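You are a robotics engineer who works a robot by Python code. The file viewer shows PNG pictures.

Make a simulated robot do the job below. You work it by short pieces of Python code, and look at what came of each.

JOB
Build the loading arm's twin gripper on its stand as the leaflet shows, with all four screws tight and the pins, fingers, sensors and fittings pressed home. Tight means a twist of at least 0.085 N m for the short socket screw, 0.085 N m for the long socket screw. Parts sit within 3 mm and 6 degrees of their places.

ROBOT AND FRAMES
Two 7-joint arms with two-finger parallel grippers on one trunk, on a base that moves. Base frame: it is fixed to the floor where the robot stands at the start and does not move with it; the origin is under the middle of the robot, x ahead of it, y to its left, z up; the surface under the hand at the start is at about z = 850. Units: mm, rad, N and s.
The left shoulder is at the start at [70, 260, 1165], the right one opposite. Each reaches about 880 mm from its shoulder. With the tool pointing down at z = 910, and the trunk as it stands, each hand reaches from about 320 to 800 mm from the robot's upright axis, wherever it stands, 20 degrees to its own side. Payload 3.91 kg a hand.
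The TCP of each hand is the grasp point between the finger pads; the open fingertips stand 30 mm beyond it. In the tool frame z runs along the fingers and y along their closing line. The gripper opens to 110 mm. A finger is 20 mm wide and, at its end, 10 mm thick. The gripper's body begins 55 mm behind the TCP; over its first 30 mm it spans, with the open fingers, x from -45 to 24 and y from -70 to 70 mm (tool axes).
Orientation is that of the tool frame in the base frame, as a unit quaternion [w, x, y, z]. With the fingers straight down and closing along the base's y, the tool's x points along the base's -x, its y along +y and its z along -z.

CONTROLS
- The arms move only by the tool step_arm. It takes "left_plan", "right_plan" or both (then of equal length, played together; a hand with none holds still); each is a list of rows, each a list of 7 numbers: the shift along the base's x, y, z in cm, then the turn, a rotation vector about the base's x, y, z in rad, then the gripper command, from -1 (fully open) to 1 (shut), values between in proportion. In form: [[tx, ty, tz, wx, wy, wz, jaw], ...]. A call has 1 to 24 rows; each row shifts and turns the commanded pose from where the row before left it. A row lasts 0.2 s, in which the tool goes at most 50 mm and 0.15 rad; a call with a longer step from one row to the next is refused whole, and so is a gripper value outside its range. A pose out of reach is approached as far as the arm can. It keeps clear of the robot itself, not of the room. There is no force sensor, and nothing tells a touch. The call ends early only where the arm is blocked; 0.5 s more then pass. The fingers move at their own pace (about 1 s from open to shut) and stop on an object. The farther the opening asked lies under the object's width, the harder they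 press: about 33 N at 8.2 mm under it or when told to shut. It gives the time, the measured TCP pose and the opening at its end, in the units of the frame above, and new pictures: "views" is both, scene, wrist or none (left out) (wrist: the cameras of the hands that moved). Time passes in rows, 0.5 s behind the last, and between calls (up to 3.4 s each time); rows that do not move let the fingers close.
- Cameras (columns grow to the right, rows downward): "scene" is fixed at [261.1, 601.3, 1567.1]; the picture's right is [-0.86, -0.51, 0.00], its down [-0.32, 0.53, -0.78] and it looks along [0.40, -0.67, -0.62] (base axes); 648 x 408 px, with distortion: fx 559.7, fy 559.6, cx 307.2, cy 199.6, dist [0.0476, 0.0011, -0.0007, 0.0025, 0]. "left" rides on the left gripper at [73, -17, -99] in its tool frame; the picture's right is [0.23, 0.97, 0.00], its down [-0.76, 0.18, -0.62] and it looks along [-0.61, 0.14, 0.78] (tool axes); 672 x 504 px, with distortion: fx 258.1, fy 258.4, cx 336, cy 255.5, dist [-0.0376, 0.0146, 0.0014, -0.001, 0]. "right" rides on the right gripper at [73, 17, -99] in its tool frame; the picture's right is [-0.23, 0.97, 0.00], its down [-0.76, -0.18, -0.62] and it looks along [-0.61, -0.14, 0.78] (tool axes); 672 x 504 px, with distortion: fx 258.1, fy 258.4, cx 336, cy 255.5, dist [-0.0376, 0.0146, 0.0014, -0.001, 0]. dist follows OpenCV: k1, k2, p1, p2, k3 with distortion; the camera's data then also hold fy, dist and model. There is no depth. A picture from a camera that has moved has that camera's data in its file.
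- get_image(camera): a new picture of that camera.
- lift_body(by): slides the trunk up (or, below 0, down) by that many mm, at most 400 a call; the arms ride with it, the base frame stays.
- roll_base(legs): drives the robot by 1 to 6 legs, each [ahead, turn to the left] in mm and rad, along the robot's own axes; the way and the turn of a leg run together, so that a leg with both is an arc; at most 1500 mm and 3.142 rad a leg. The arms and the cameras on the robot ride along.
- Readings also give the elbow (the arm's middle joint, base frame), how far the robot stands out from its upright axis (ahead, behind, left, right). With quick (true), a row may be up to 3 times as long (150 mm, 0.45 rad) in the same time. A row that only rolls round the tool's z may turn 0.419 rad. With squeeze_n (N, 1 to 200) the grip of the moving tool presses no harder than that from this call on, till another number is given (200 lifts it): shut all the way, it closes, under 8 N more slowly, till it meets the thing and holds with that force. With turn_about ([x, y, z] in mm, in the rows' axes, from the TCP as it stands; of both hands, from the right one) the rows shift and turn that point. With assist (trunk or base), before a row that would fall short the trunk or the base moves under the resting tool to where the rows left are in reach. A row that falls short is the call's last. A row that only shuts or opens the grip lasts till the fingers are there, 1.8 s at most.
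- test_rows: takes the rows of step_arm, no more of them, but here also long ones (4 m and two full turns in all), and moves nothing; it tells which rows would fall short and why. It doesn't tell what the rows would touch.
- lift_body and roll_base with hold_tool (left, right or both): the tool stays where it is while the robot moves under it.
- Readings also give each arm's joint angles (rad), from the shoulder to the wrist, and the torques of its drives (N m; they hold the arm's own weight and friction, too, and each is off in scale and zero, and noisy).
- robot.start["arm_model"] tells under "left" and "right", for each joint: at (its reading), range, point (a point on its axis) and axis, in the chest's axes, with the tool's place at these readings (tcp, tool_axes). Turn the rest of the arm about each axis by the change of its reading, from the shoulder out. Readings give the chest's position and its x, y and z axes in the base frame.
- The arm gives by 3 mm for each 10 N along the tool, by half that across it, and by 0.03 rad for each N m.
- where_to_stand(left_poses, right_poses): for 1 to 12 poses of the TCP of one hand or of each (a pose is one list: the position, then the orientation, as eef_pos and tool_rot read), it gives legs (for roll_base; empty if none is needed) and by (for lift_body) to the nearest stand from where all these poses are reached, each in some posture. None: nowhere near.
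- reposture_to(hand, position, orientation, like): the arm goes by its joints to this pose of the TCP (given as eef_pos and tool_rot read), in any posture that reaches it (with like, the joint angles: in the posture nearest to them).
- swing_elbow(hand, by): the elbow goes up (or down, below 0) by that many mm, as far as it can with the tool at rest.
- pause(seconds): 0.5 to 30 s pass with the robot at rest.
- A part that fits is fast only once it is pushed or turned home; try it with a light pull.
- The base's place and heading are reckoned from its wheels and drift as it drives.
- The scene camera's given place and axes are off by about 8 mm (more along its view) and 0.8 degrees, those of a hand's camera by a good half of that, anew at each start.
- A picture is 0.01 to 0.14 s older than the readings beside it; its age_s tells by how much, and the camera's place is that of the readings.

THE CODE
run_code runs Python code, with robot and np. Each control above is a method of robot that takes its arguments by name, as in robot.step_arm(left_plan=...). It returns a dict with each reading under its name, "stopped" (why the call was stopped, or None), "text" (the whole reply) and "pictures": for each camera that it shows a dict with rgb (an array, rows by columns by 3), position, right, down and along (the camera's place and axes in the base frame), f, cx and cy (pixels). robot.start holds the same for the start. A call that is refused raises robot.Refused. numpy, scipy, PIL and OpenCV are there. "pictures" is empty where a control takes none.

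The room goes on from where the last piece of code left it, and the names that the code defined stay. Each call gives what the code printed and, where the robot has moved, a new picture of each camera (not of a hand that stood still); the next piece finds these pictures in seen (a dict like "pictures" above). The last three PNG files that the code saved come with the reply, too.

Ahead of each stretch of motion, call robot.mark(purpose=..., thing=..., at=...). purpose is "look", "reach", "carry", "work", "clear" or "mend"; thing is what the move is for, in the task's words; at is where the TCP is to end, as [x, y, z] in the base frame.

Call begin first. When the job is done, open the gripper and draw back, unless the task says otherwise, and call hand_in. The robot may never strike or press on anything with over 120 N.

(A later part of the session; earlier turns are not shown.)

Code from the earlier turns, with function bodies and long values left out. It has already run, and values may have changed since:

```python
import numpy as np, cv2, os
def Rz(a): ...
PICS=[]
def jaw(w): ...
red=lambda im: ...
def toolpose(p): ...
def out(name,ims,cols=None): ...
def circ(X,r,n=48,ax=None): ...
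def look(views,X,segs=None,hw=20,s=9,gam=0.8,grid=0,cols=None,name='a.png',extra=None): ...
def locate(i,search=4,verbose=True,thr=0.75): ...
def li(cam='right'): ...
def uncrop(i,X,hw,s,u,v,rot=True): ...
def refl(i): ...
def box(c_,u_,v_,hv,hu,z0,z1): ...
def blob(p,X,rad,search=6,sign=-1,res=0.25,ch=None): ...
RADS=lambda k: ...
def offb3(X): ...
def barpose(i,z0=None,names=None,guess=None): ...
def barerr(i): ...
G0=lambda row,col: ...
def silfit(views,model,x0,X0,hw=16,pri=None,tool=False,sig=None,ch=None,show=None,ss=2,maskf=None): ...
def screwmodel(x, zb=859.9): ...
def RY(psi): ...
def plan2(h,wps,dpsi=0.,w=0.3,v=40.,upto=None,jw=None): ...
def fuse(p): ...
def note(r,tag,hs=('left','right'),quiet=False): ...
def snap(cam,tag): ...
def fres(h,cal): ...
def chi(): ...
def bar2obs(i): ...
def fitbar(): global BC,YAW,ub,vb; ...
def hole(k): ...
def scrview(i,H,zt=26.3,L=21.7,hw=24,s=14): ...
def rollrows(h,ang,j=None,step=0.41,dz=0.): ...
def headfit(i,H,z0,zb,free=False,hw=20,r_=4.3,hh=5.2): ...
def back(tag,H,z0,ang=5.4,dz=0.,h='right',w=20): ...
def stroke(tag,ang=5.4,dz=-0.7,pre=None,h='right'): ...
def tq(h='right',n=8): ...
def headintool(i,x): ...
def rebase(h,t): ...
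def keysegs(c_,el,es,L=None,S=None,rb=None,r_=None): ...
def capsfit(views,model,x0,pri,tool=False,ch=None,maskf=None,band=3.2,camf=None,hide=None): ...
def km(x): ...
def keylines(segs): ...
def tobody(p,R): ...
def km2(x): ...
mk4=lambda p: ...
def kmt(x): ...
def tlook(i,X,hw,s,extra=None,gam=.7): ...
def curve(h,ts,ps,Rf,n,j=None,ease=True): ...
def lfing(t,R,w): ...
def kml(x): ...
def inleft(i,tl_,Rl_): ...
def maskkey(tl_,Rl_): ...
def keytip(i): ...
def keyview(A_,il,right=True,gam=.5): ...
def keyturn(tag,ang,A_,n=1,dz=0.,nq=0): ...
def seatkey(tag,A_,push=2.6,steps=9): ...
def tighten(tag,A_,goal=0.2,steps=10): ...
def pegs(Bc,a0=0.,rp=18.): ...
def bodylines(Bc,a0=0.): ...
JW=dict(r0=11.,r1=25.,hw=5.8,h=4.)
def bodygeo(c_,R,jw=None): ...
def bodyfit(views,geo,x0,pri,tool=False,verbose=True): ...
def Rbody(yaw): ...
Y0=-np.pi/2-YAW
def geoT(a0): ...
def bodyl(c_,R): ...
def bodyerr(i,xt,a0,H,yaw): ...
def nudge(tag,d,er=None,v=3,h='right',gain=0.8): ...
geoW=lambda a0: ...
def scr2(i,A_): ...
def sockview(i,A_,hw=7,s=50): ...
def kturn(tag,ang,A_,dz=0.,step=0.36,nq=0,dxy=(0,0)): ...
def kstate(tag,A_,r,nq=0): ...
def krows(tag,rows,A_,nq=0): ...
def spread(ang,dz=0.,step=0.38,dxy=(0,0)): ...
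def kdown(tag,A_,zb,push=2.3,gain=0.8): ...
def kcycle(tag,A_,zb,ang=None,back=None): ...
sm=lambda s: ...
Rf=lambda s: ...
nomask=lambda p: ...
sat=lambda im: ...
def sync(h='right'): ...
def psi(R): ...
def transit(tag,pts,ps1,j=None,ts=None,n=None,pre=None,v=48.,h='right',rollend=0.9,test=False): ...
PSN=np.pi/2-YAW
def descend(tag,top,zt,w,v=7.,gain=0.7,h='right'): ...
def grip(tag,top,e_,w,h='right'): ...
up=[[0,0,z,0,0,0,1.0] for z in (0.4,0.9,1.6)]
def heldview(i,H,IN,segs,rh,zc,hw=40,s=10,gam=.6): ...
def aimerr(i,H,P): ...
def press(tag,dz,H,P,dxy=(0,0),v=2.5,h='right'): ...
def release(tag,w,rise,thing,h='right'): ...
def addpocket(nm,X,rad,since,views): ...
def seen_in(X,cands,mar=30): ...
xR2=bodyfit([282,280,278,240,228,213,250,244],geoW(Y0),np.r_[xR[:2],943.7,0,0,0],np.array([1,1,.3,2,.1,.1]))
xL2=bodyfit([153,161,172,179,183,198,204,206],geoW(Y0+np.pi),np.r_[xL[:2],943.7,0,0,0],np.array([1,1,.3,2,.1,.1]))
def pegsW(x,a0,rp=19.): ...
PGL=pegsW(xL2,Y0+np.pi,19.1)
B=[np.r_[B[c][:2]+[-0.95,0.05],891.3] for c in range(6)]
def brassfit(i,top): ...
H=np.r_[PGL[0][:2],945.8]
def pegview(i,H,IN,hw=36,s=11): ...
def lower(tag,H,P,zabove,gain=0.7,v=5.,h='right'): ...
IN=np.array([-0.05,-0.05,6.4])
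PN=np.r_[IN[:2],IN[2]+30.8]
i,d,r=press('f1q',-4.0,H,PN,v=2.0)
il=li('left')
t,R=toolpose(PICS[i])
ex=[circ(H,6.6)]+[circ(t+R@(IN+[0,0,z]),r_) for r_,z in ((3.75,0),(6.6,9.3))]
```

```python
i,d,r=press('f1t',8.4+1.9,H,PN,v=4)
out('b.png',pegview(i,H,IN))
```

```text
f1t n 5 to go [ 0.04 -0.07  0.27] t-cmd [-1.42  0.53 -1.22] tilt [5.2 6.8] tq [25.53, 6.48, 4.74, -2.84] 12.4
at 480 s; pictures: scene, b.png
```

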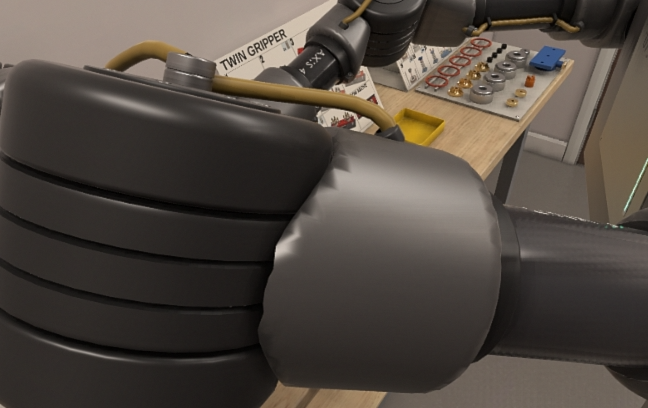

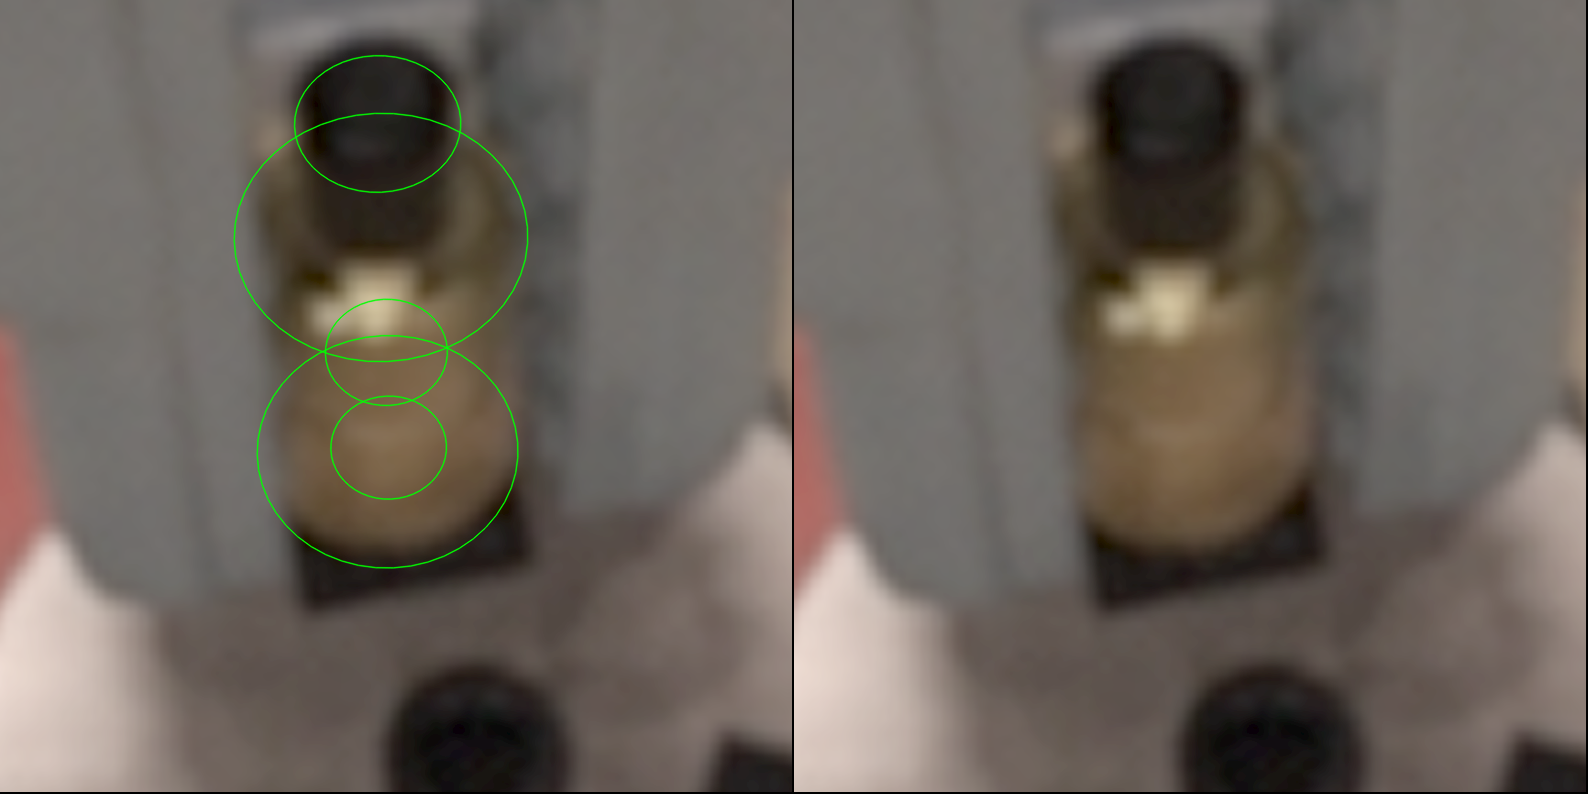

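```python
i,r=release('f1r',21,32,'brass finger 1')
snap('left','side');il=li('left');locate(il,search=6,verbose=False)
def seated(views,H):
    md=lambda x:[(np.r_[x[:2],x[2]-9.3],x[:3],3.7)]
    x,e_=silfit(views,md,np.r_[H[:2],977.5],np.r_[H[:2],973],hw=22,pri=np.array([.15,.15,2.]),ch=red);print('tip top',x,e_);return x
x=seated([i,il],H)
sg=[(6.7,946,968.3),(3.7,968.3,977.6)]
out('a.png',look([i,il],H+[0,0,15],sg,hw=30,s=13,name=None,gam=.6)+look([i,il],H+[0,0,15],None,hw=30,s=13,name=None,gam=.6),2)
```

```text
loc 297 f1r 5 med 0.06 max 0.11 dv [-0.44  0.59  0.36  0.89  0.65 -0.07] tool [ 593.66  224.12 1017.68] -cmd [-1.55  0.61  1.73] rot [ 0.06 -8.92  5.88]
tip top [594.09 224.92 977.73] 3.2
at 482 s; pictures: scene, right, a.png
```

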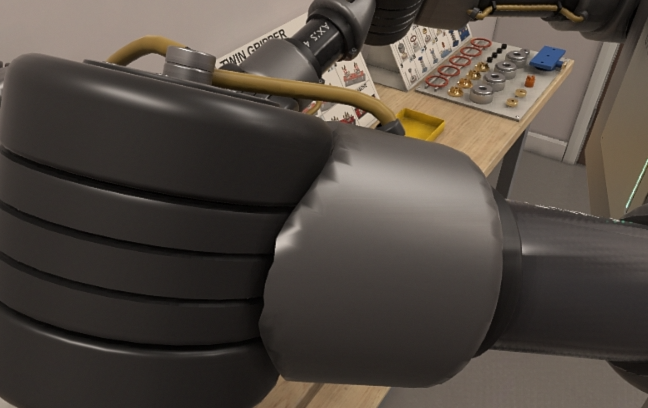

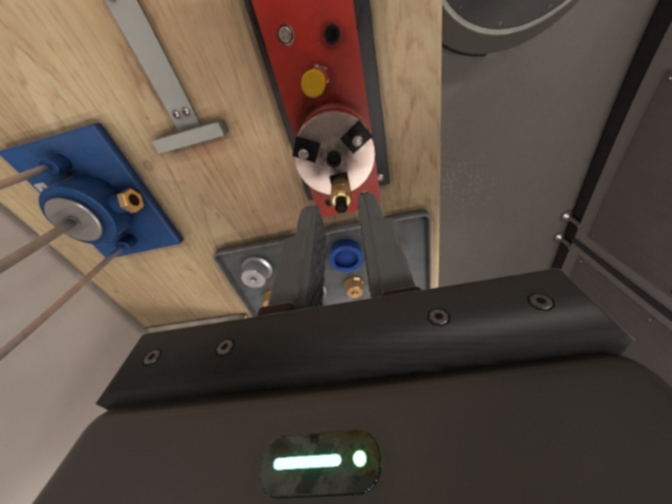

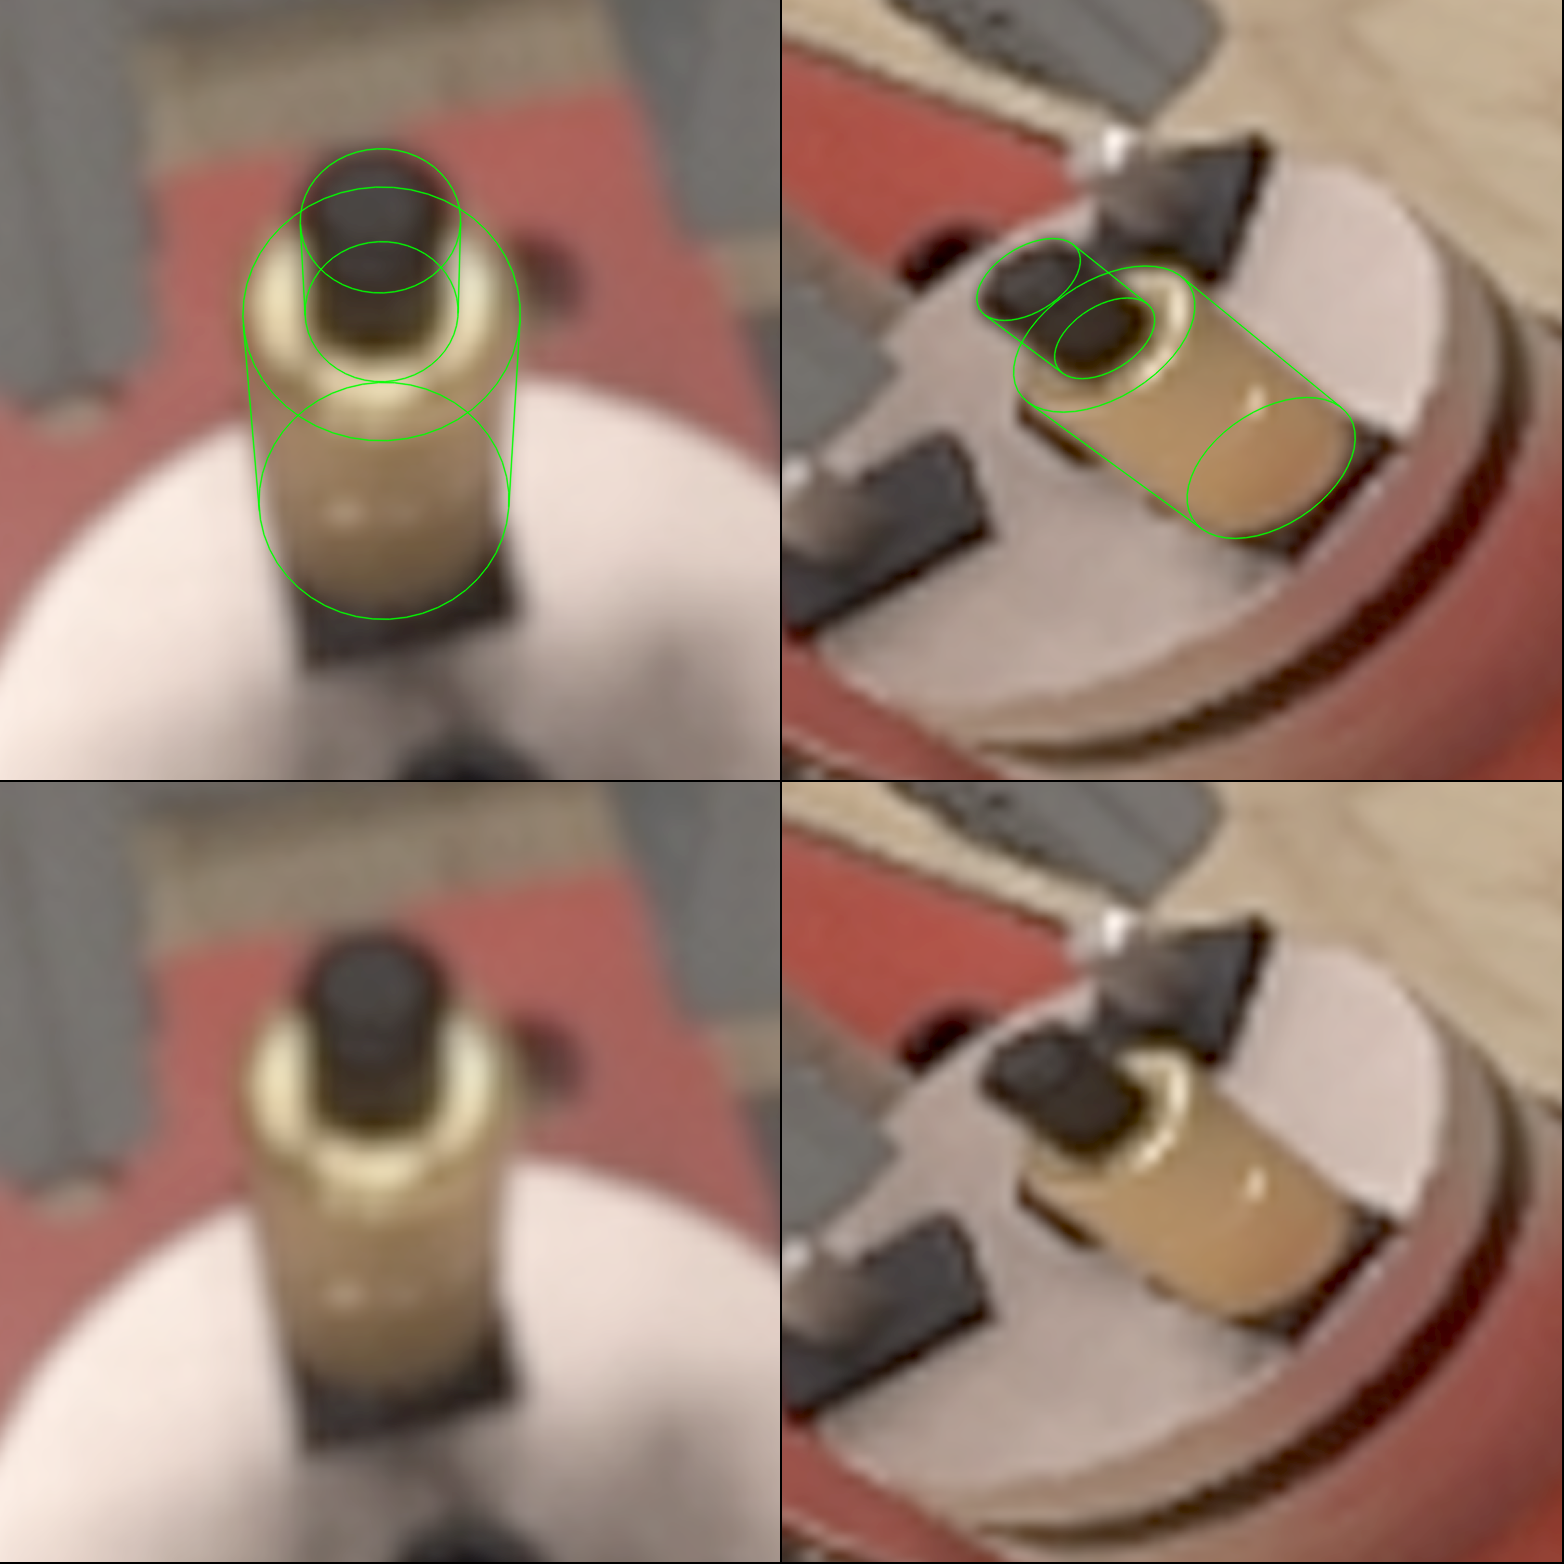

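```python
FTOP=[x]
t,R=sync()
robot.mark(purpose='reach',thing='brass finger 2',at=[float(B[1][0]),float(B[1][1]),900.])
i,r=transit('f2a',[[592,40,1015],[608,-125,980],B[1]+[0,0,36]],PSN,j=jaw(28))
T_=brassfit(i,B[1]);t,R=toolpose(PICS[i]);print(R.T@(T_-t))
out('a.png',look([i],B[1]+[0,20,-20],None,hw=55,s=9,name=None,gam=.7,extra=[circ(np.r_[B[0][:2],860.5],6.7),circ(np.r_[B[1][:2],860.5],6.7)]))
```

```text
right max step 5.02 0.0
f2a right cmd [ 610.5 -163.3  927.3] d [ 1.1  0.3 -1.6] dr(mrad) [ 3.  3. -6.] w 27.6 q [ 1.61  0.65 -2.12  1.91 -1.06 -0.13  1.52] camd [ 1.15  0.08 -2.5 ]
loc 299 f2a 7 med 0.07 max 0.12 dv [ 0.24 -0.3  -0.25 -0.5  -0.16  0.59] tool [ 611.83 -163.35  925.02] -cmd [ 1.3  -0.09 -2.28] rot [ 1.89  1.84 -3.  ]
  tip at [ 610.7  -163.21] vs map [0.16 0.06] 3.71
[ 0.02  1.07 33.72]
at 484 s; pictures: scene, right, a.png
```

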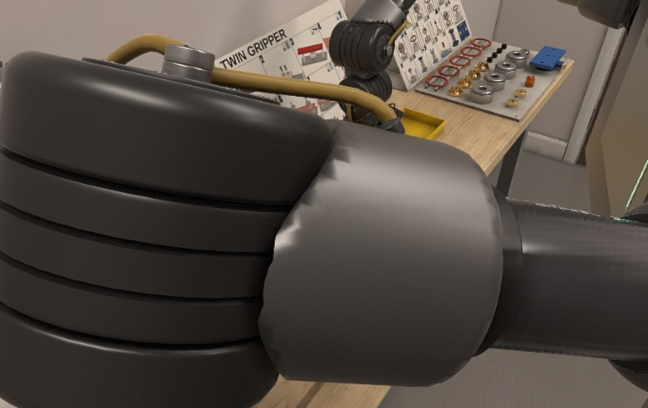

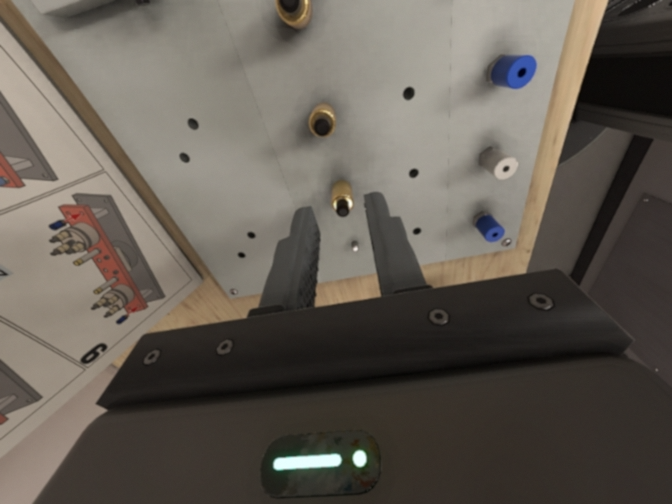

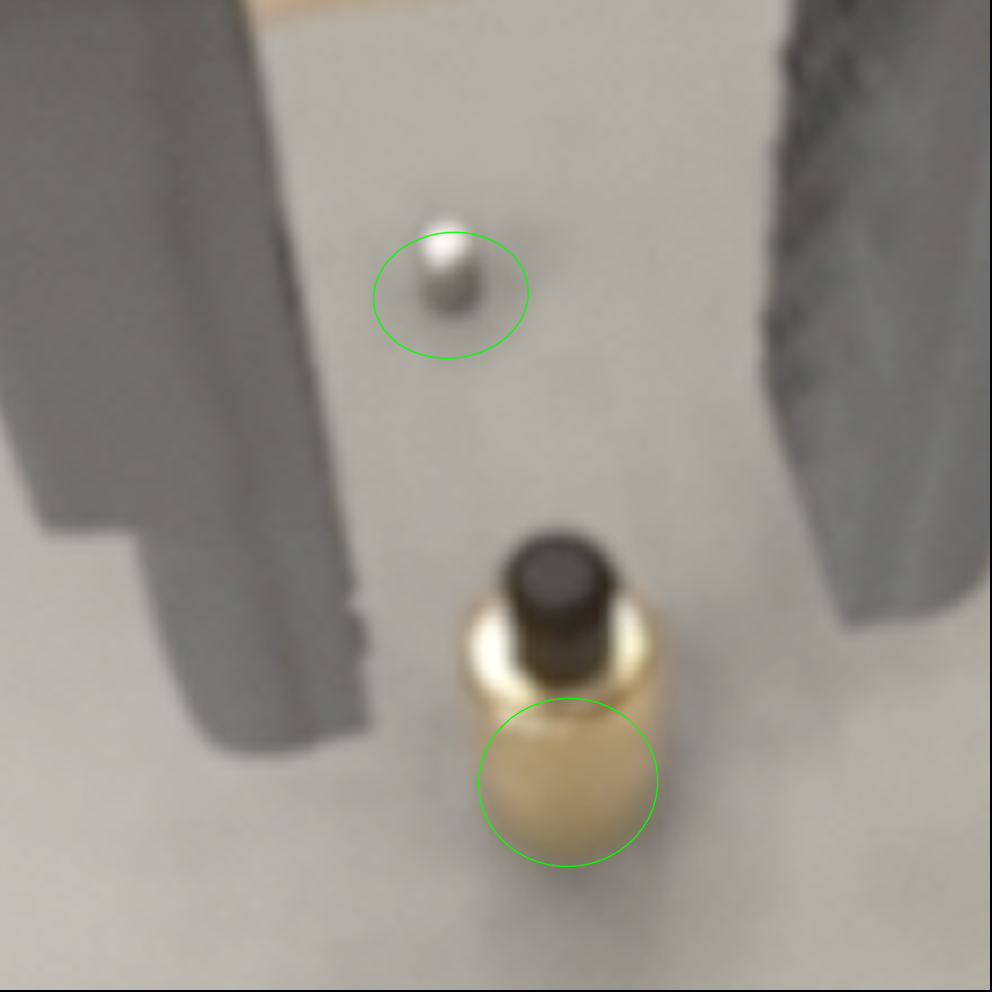

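```python
print(JW)
def geoJ(a0): return lambda x:(x[:3],Rz(a0+x[3]/100),dict(JW,h=x[4],r0=x[5],r1=x[6],hw=x[7]))
x0=lambda c:np.r_[c[:3],0,2.5,JW['r0'],JW['r1'],JW['hw']]
pri=np.array([1,1,1,1,2,1,1,1.])
print(bodyfit([254,268,170,208,213,172,179,183,198,204,206],geoJ(Y0+np.pi),x0(xL2),pri))
print(bodyfit([170,172,176,240,228,213,250,244],geoJ(Y0),x0(xR2),pri))
def jl(x,a0,h):
    bx,pg=bodygeo(np.r_[x[:2],943.75],Rz(a0),dict(JW,h=h));return [b_[[1,3,7,5,1]] for b_ in bx]+[b_[[0,2,6,4,0]] for b_ in bx]+[circ(np.r_[x[:2],943.75],27)]
out('a.png',look([254],np.r_[xL2[:2],946],None,hw=42,s=10,name=None,gam=.6,extra=jl(xL2,Y0+np.pi,2))+look([254],np.r_[xL2[:2],946],None,hw=42,s=10,name=None,gam=.6,extra=jl(xL2,Y0+np.pi,3)))
```

```text
{'r0': np.float64(11.174740006845344), 'r1': np.float64(26.7703049472044), 'hw': np.float64(6.287854348137782), 'h': np.float64(2.1538718609758063)}
body [592.38 205.25 944.1    0.07   2.32  11.14  26.83   6.35] 1041 rms 0.33
[592.38 205.25 944.1    0.07   2.32  11.14  26.83   6.35]
body [577.92  38.27 944.06  -0.06   2.28  11.14  26.81   6.35] 689 rms 0.33
[577.92  38.27 944.06  -0.06   2.28  11.14  26.81   6.35]
at 484 s; pictures: a.png
```

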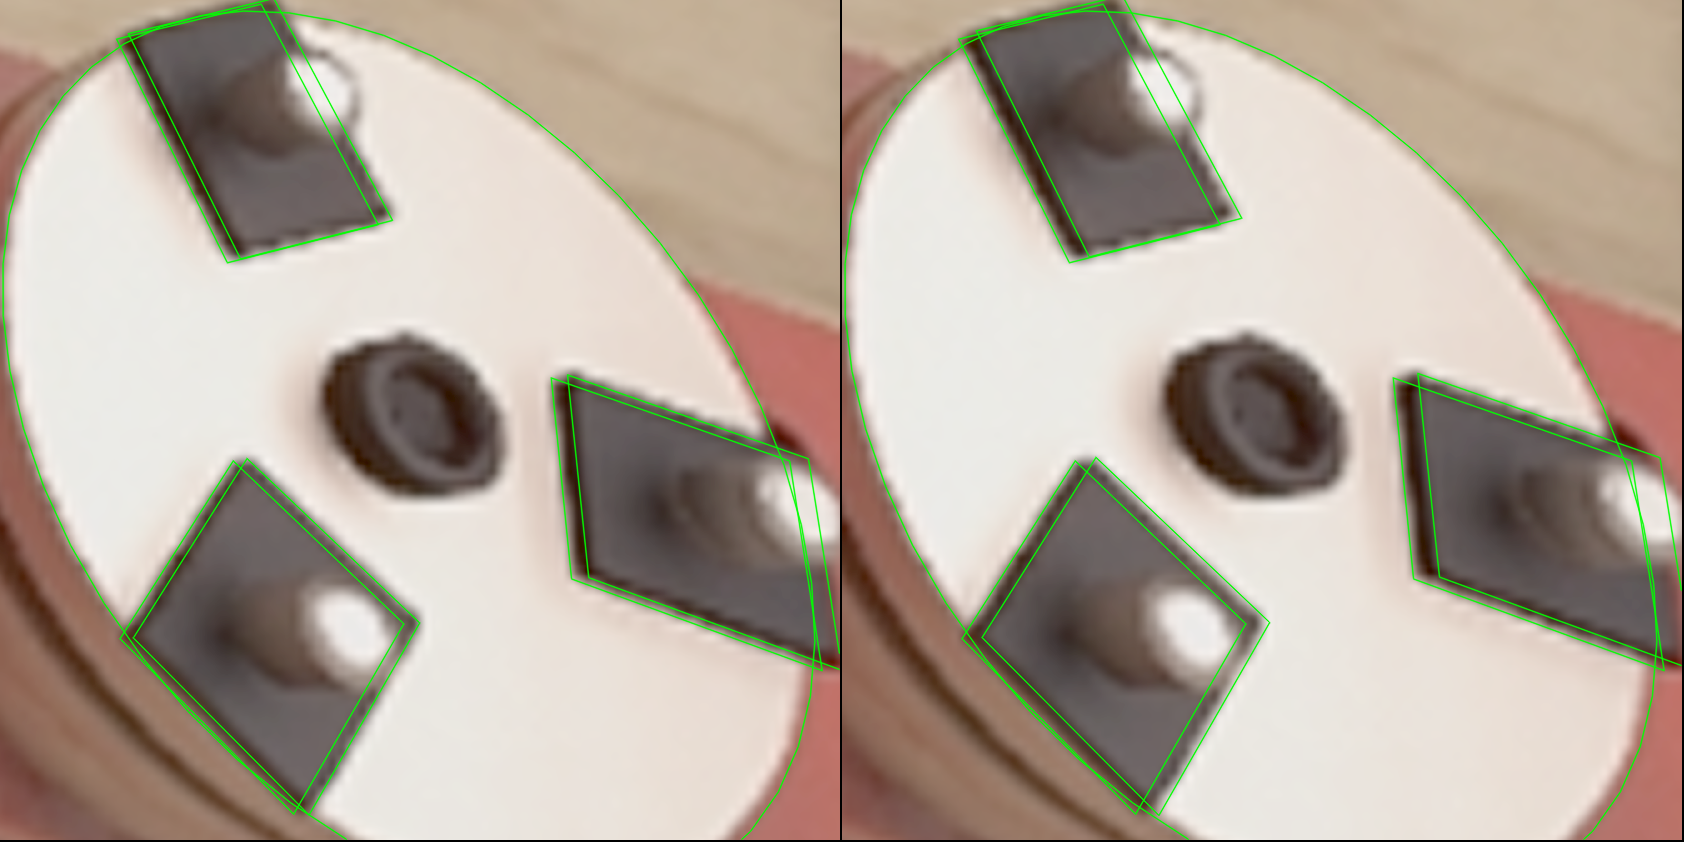

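```python
def pickbrass(k,c):
    e_=descend('f%db'%k,B[c],9.3,22)
    i,e_,r=grip('f%dg'%k,B[c],e_,22);t,R=toolpose(PICS[i])
    T_=brassfit(i,B[c]);IN=R.T@(T_-t);print('  in hand',IN);IN[1]=np.clip(IN[1],-.25,.15)
    assert 11.8<r['right_width']<13.2
    return IN
def carrybrass(k,IN,H,zc=1022.):
    robot.mark(purpose='carry',thing='brass finger %d'%k,at=[float(H[0]),float(H[1]),float(946.9+30.8+IN[2])])
    t,R=sync();L=IN[2]+30.8;zc=max(zc,977.7+L+9);zh=956+L+9
    i,r=transit('f%dc'%k,[[t[0]-3,t[1]+25,985],[0.5*(t[0]+H[0]),min(-30,0.5*(t[1]+H[1])) if H[1]<100 else 40,zc],[H[0],H[1]-12,zc-2],[H[0],H[1],zh+6]],PSN,pre=up)
    d,t,R=aimerr(i,H,np.r_[IN[:2],L]);return i,d
IN=pickbrass(2,1);PN=np.r_[IN[:2],IN[2]+30.8];H=np.r_[PGL[1][:2],946.9]
i,d=carrybrass(2,IN,H)
out('a.png',pegview(i,H-[0,0,.6],IN))
```

```text
loc 300 f2b 6 med 0.09 max 0.24 dv [ 0.17 -0.19  0.06  0.44  0.04  0.31] tool [ 611.21 -163.93  902.13] -cmd [ 1.58 -0.72 -0.76] rot [ 1.24  3.6  -2.86]
top in tool [-0.6   0.71 10.83]
loc 301 f2g 7 med 0.08 max 0.27 dv [ 0.08 -0.2   0.08  0.64  0.07  0.31] tool [ 611.24 -163.97  902.16] -cmd [ 1.61 -0.77 -0.72] rot [ 1.46  3.53 -3.02]
gripped, top in tool [-0.64  0.74 10.86] w 12.7
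  tip at [ 611.09 -163.21] vs map [0.55 0.05] 1.85
  in hand [-0.74  0.19 10.86]
right max step 5.47 0.0
f2c right cmd [ 575.1  197.2 1012.7] d [-0.2 -1.  -1.1] dr(mrad) [ 0.  3. -6.] w 12.7 q [ 1.73 -0.26 -1.96  1.26 -1.2   0.28  1.85] camd [0.91 0.62 0.04]
loc 302 f2c 7 med 0.12 max 0.25 dv [-0.01 -0.33  0.44 -0.33 -0.22  0.72] tool [ 575.4   196.66 1012.57] -cmd [ 0.32 -0.53 -0.09] rot [-0.05  1.98 -3.32]
  to go [ -0.15  -0.22 -24.01] tilt [-2. -0.]
at 490 s; pictures: scene, right, a.png
```

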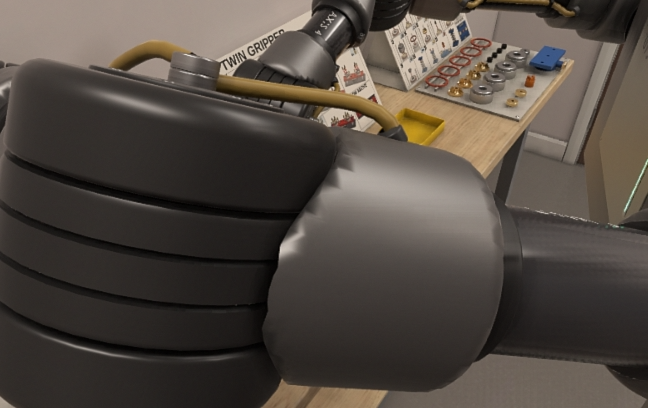

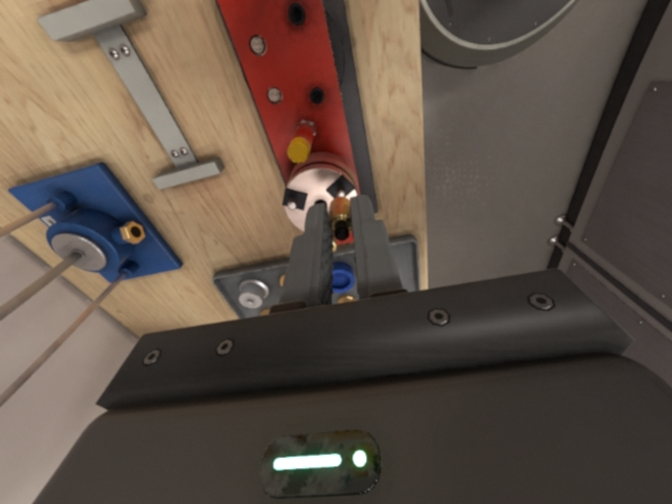

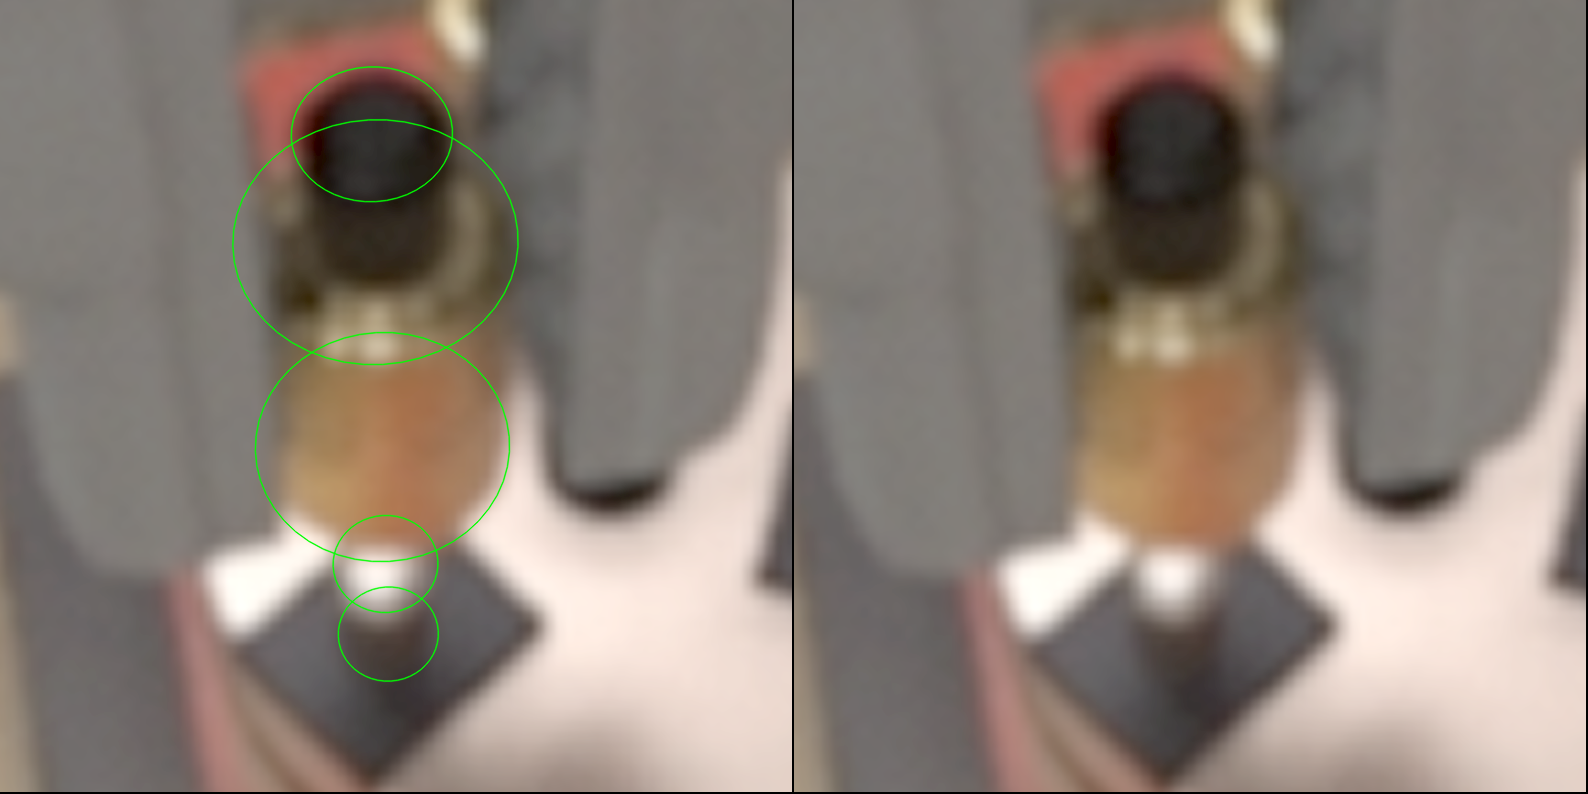

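```python
IN[1]=-0.1;PN=np.r_[IN[:2],IN[2]+30.8]
def slipon(tag,H,PN,touch=8.2,h='right'):
    i,d,r=lower(tag+'d',H,PN,touch+2.2,gain=0.7,v=4.0)
    i,d,r=lower(tag+'e',H,PN,touch-2.2,gain=0.5,v=1.7)
    for k in range(3):
        if -d[2]<touch-1.0: return i,d,r,True
        i,d,r=press(tag+'f%d'%k,0.0,H,PN,d[:2]*0.9+np.sign(d[:2])*0.1)
    return i,d,r,-d[2]<touch-1.0
i,d,r,ok=slipon('f2',H,PN);print(ok)
out('a.png',pegview(i,H-[0,0,.6],IN))
```

```text
f2d n 6 to go [ -0.68   0.41 -10.48] t-cmd [ 0.88 -1.05 -0.01] tilt [-1.9  1. ] tq [22.9, 4.4, 5.8, -1.99] 12.7 
f2e n 6 to go [ 0.21 -0.32 -6.59] t-cmd [ 0.33 -0.47  0.58] tilt [-2.  -0.2] tq [22.8, 5.0, 5.77, -2.39] 12.7 
True
at 492 s; pictures: scene, right, a.png
```

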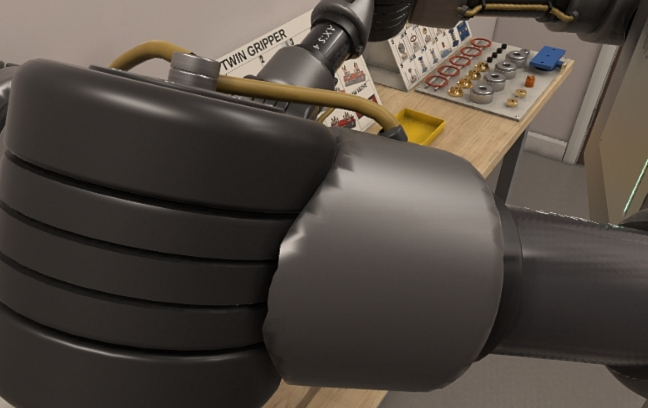

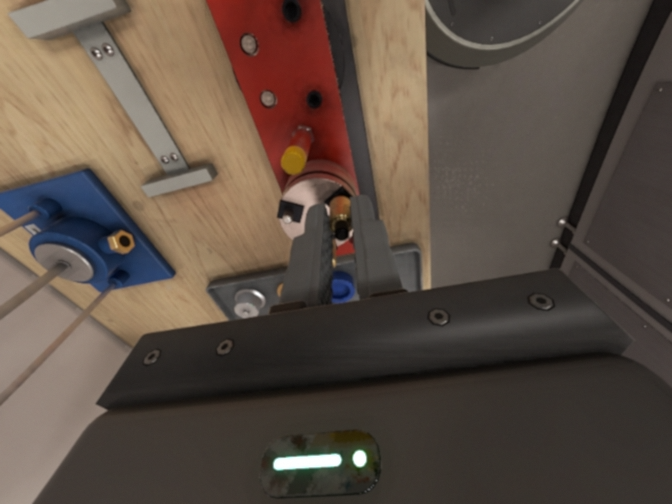

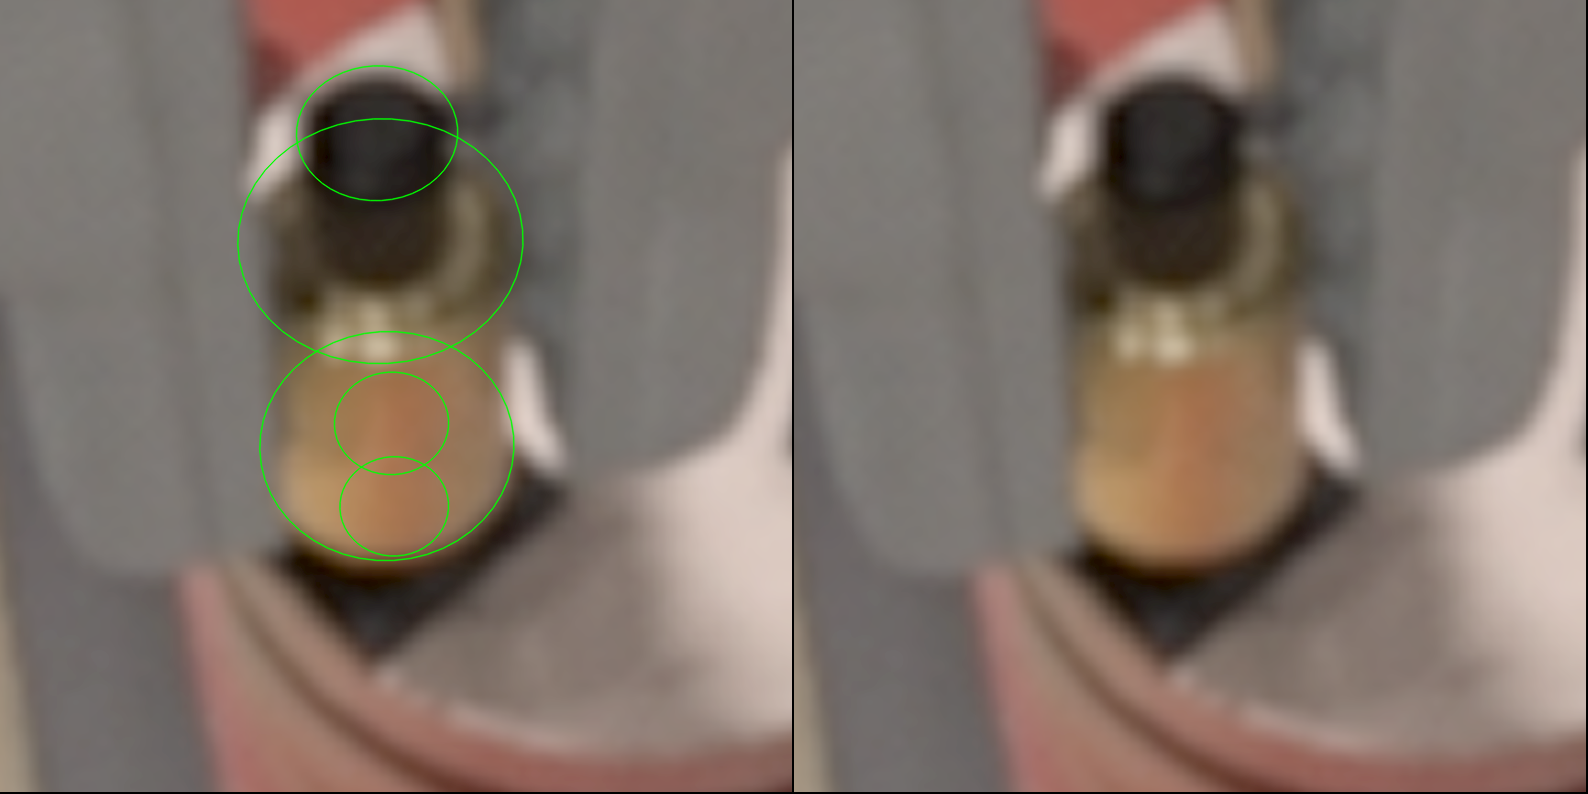

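```python
robot.mark(purpose='work',thing='brass finger 2 (press home)',at=[float(H[0]),float(H[1]),988.5])
i,d,r=press('f2p',d[2]+0.58-1.0,H,PN,v=2.0)
i,d,r=press('f2q',-3.0,H,PN,v=2.0)
i,d,r=press('f2s',-3.5,H,PN,v=2.0)
out('a.png',pegview(i,H-[0,0,.6],IN))
```

```text
f2p n 6 to go [ 0.31 -0.15  0.22] t-cmd [ 0.1  -0.76  0.77] tilt [1.1 2.8] tq [20.75, 3.07, 5.62, -0.06] 12.7 
f2q n 6 to go [ 0.17 -0.21 -0.02] t-cmd [ 0.22 -0.64  4.02] tilt [1.5 1.2] tq [18.45, 2.23, 5.36, -0.32] 12.7 
f2s n 6 to go [ 0.11 -0.07 -0.02] t-cmd [ 0.25 -0.82  7.51] tilt [2.3 2.2] tq [14.4, 1.44, 3.49, 0.26] 12.7
at 494 s; pictures: scene, right, a.png
```

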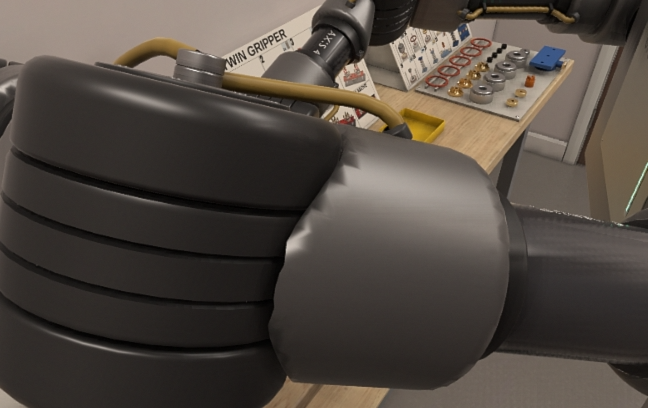

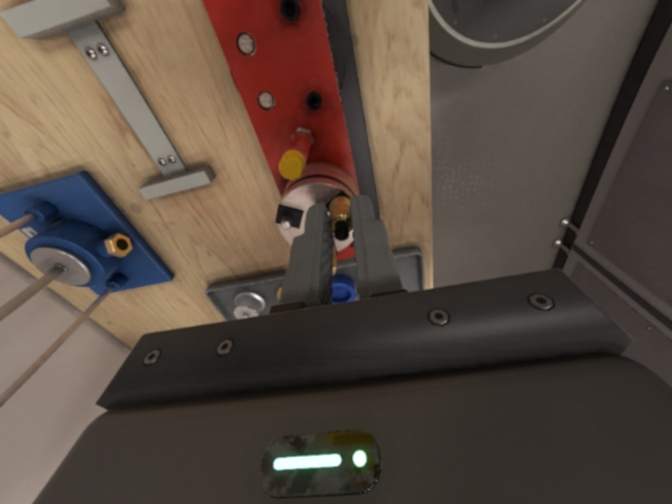

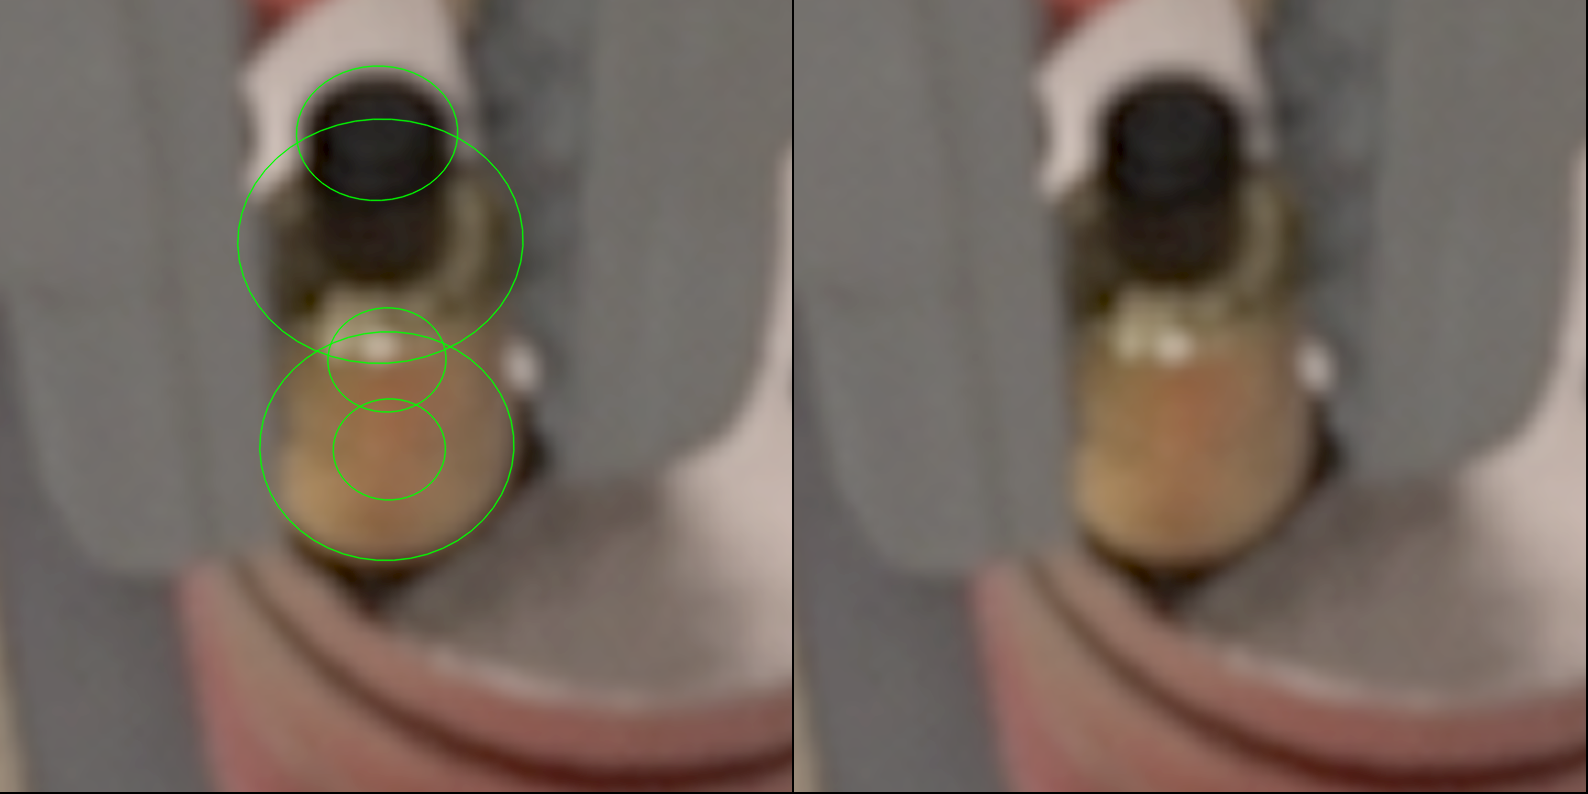

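```python
i,d,r=press('f2t',7.5+2.2,H,PN,v=4)
```

```text
f2t n 6 to go [ 0.1  -0.03  0.3 ] t-cmd [ 0.31 -0.81 -2.5 ] tilt [1.1 0.7] tq [23.93, 3.68, 8.01, -0.71] 12.7
at 495 s; pictures: scene
```

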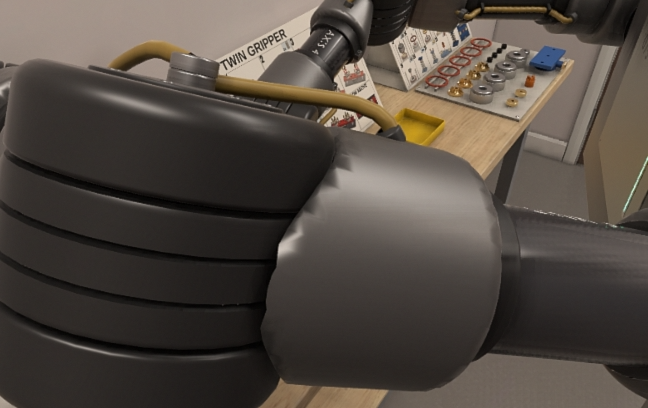

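```python
def tobrass(k,c):
    t,R=sync()
    robot.mark(purpose='reach',thing='brass finger %d'%k,at=[float(B[c][0]),float(B[c][1]),900.])
    pts=([[0.5*(t[0]+B[c][0]),20,1019]] if t[1]>100 else [[t[0]+3,-20,1017]])+[B[c]+[-2,38,85],B[c]+[0,0,37]]
    i,r=transit('f%da'%k,pts,PSN,j=jaw(28));T_=brassfit(i,B[c]);return i
i,r=release('f2r',20,29,'brass finger 2')
snap('left','side');il=li('left');locate(il,search=6,verbose=False);FTOP.append(seated([i,il],H))
out('b.png',look([i,il],H+[0,0,15],sg,hw=36,s=11,name=None,gam=.6))
tobrass(3,2)
IN=pickbrass(3,2);IN[1]=-0.1;PN=np.r_[IN[:2],IN[2]+30.8];H=np.r_[PGL[2][:2],946.9]
i,d=carrybrass(3,IN,H)
out('a.png',pegview(i,H-[0,0,.6],IN))
```

```text
loc 309 f2r 8 med 0.11 max 0.25 dv [ 0.16 -0.36 -0.08 -0.26  0.15  0.06] tool [ 574.47  196.91 1020.69] -cmd [ 0.01 -0.35  0.92] rot [ 0.05 -2.49 -4.07]
tip top [574.79 197.11 977.88] 2.09
right max step 4.92 0.0
f3a right cmd [ 606.5 -209.1  928.3] d [-0.9  1.7 -0.9] dr(mrad) [-4.  7.  5.] w 28.7 q [ 1.66  0.77 -2.16  1.96 -1.06 -0.13  1.44] camd [ 0.22  0.5  -0.5 ]
loc 311 f3a 8 med 0.07 max 0.19 dv [ 0.52 -0.12  1.19  0.44 -0.01 -0.13] tool [ 606.17 -208.1   928.68] -cmd [-0.29  0.98  0.38] rot [-2.44  6.77  5.01]
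  tip at [ 606.56 -209.02] vs map [0.09 0.07] 3.42
loc 312 f3b 8 med 0.10 max 0.23 dv [ 0.57  0.26 -0.71 -0.12  0.    0.61] tool [ 606.89 -209.61  900.12] -cmd [ 0.21  0.17 -0.1 ] rot [0.12 5.08 5.57]
top in tool [-0.47  0.45  8.82]
loc 313 f3g 9 med 0.09 max 0.16 dv [ 0.61  0.23 -0.68 -0.02  0.17  0.57] tool [ 607.11 -209.73  899.71] -cmd [ 0.43  0.04 -0.51] rot [0.19 5.3  5.48]
gripped, top in tool [-0.57  0.68  8.41] w 12.6
  tip at [ 607.05 -208.97] vs map [0.58 0.12] 1.81
  in hand [-0.74  0.11  8.41]
right max step 5.75 0.0
f3c right cmd [ 608.   194.3 1010.2] d [ 2.2  1.8 -0.7] dr(mrad) [-3.  3. -3.] w 12.6 q [ 1.71 -0.27 -2.    1.11 -1.2   0.33  1.72] camd [ 2.05  1.23 -1.21]
loc 314 f3c 11 med 0.13 max 0.26 dv [-0.18 -0.93 -0.13 -0.67  0.68 -0.13] tool [ 610.06  194.69 1009.01] -cmd [ 2.03  0.4  -1.2 ] rot [-2.73  1.84 -3.65]
  to go [ -2.12  -1.03 -22.9 ] tilt [-1.8 -2.7]
at 505 s; pictures: scene, right, b.png, a.png
```

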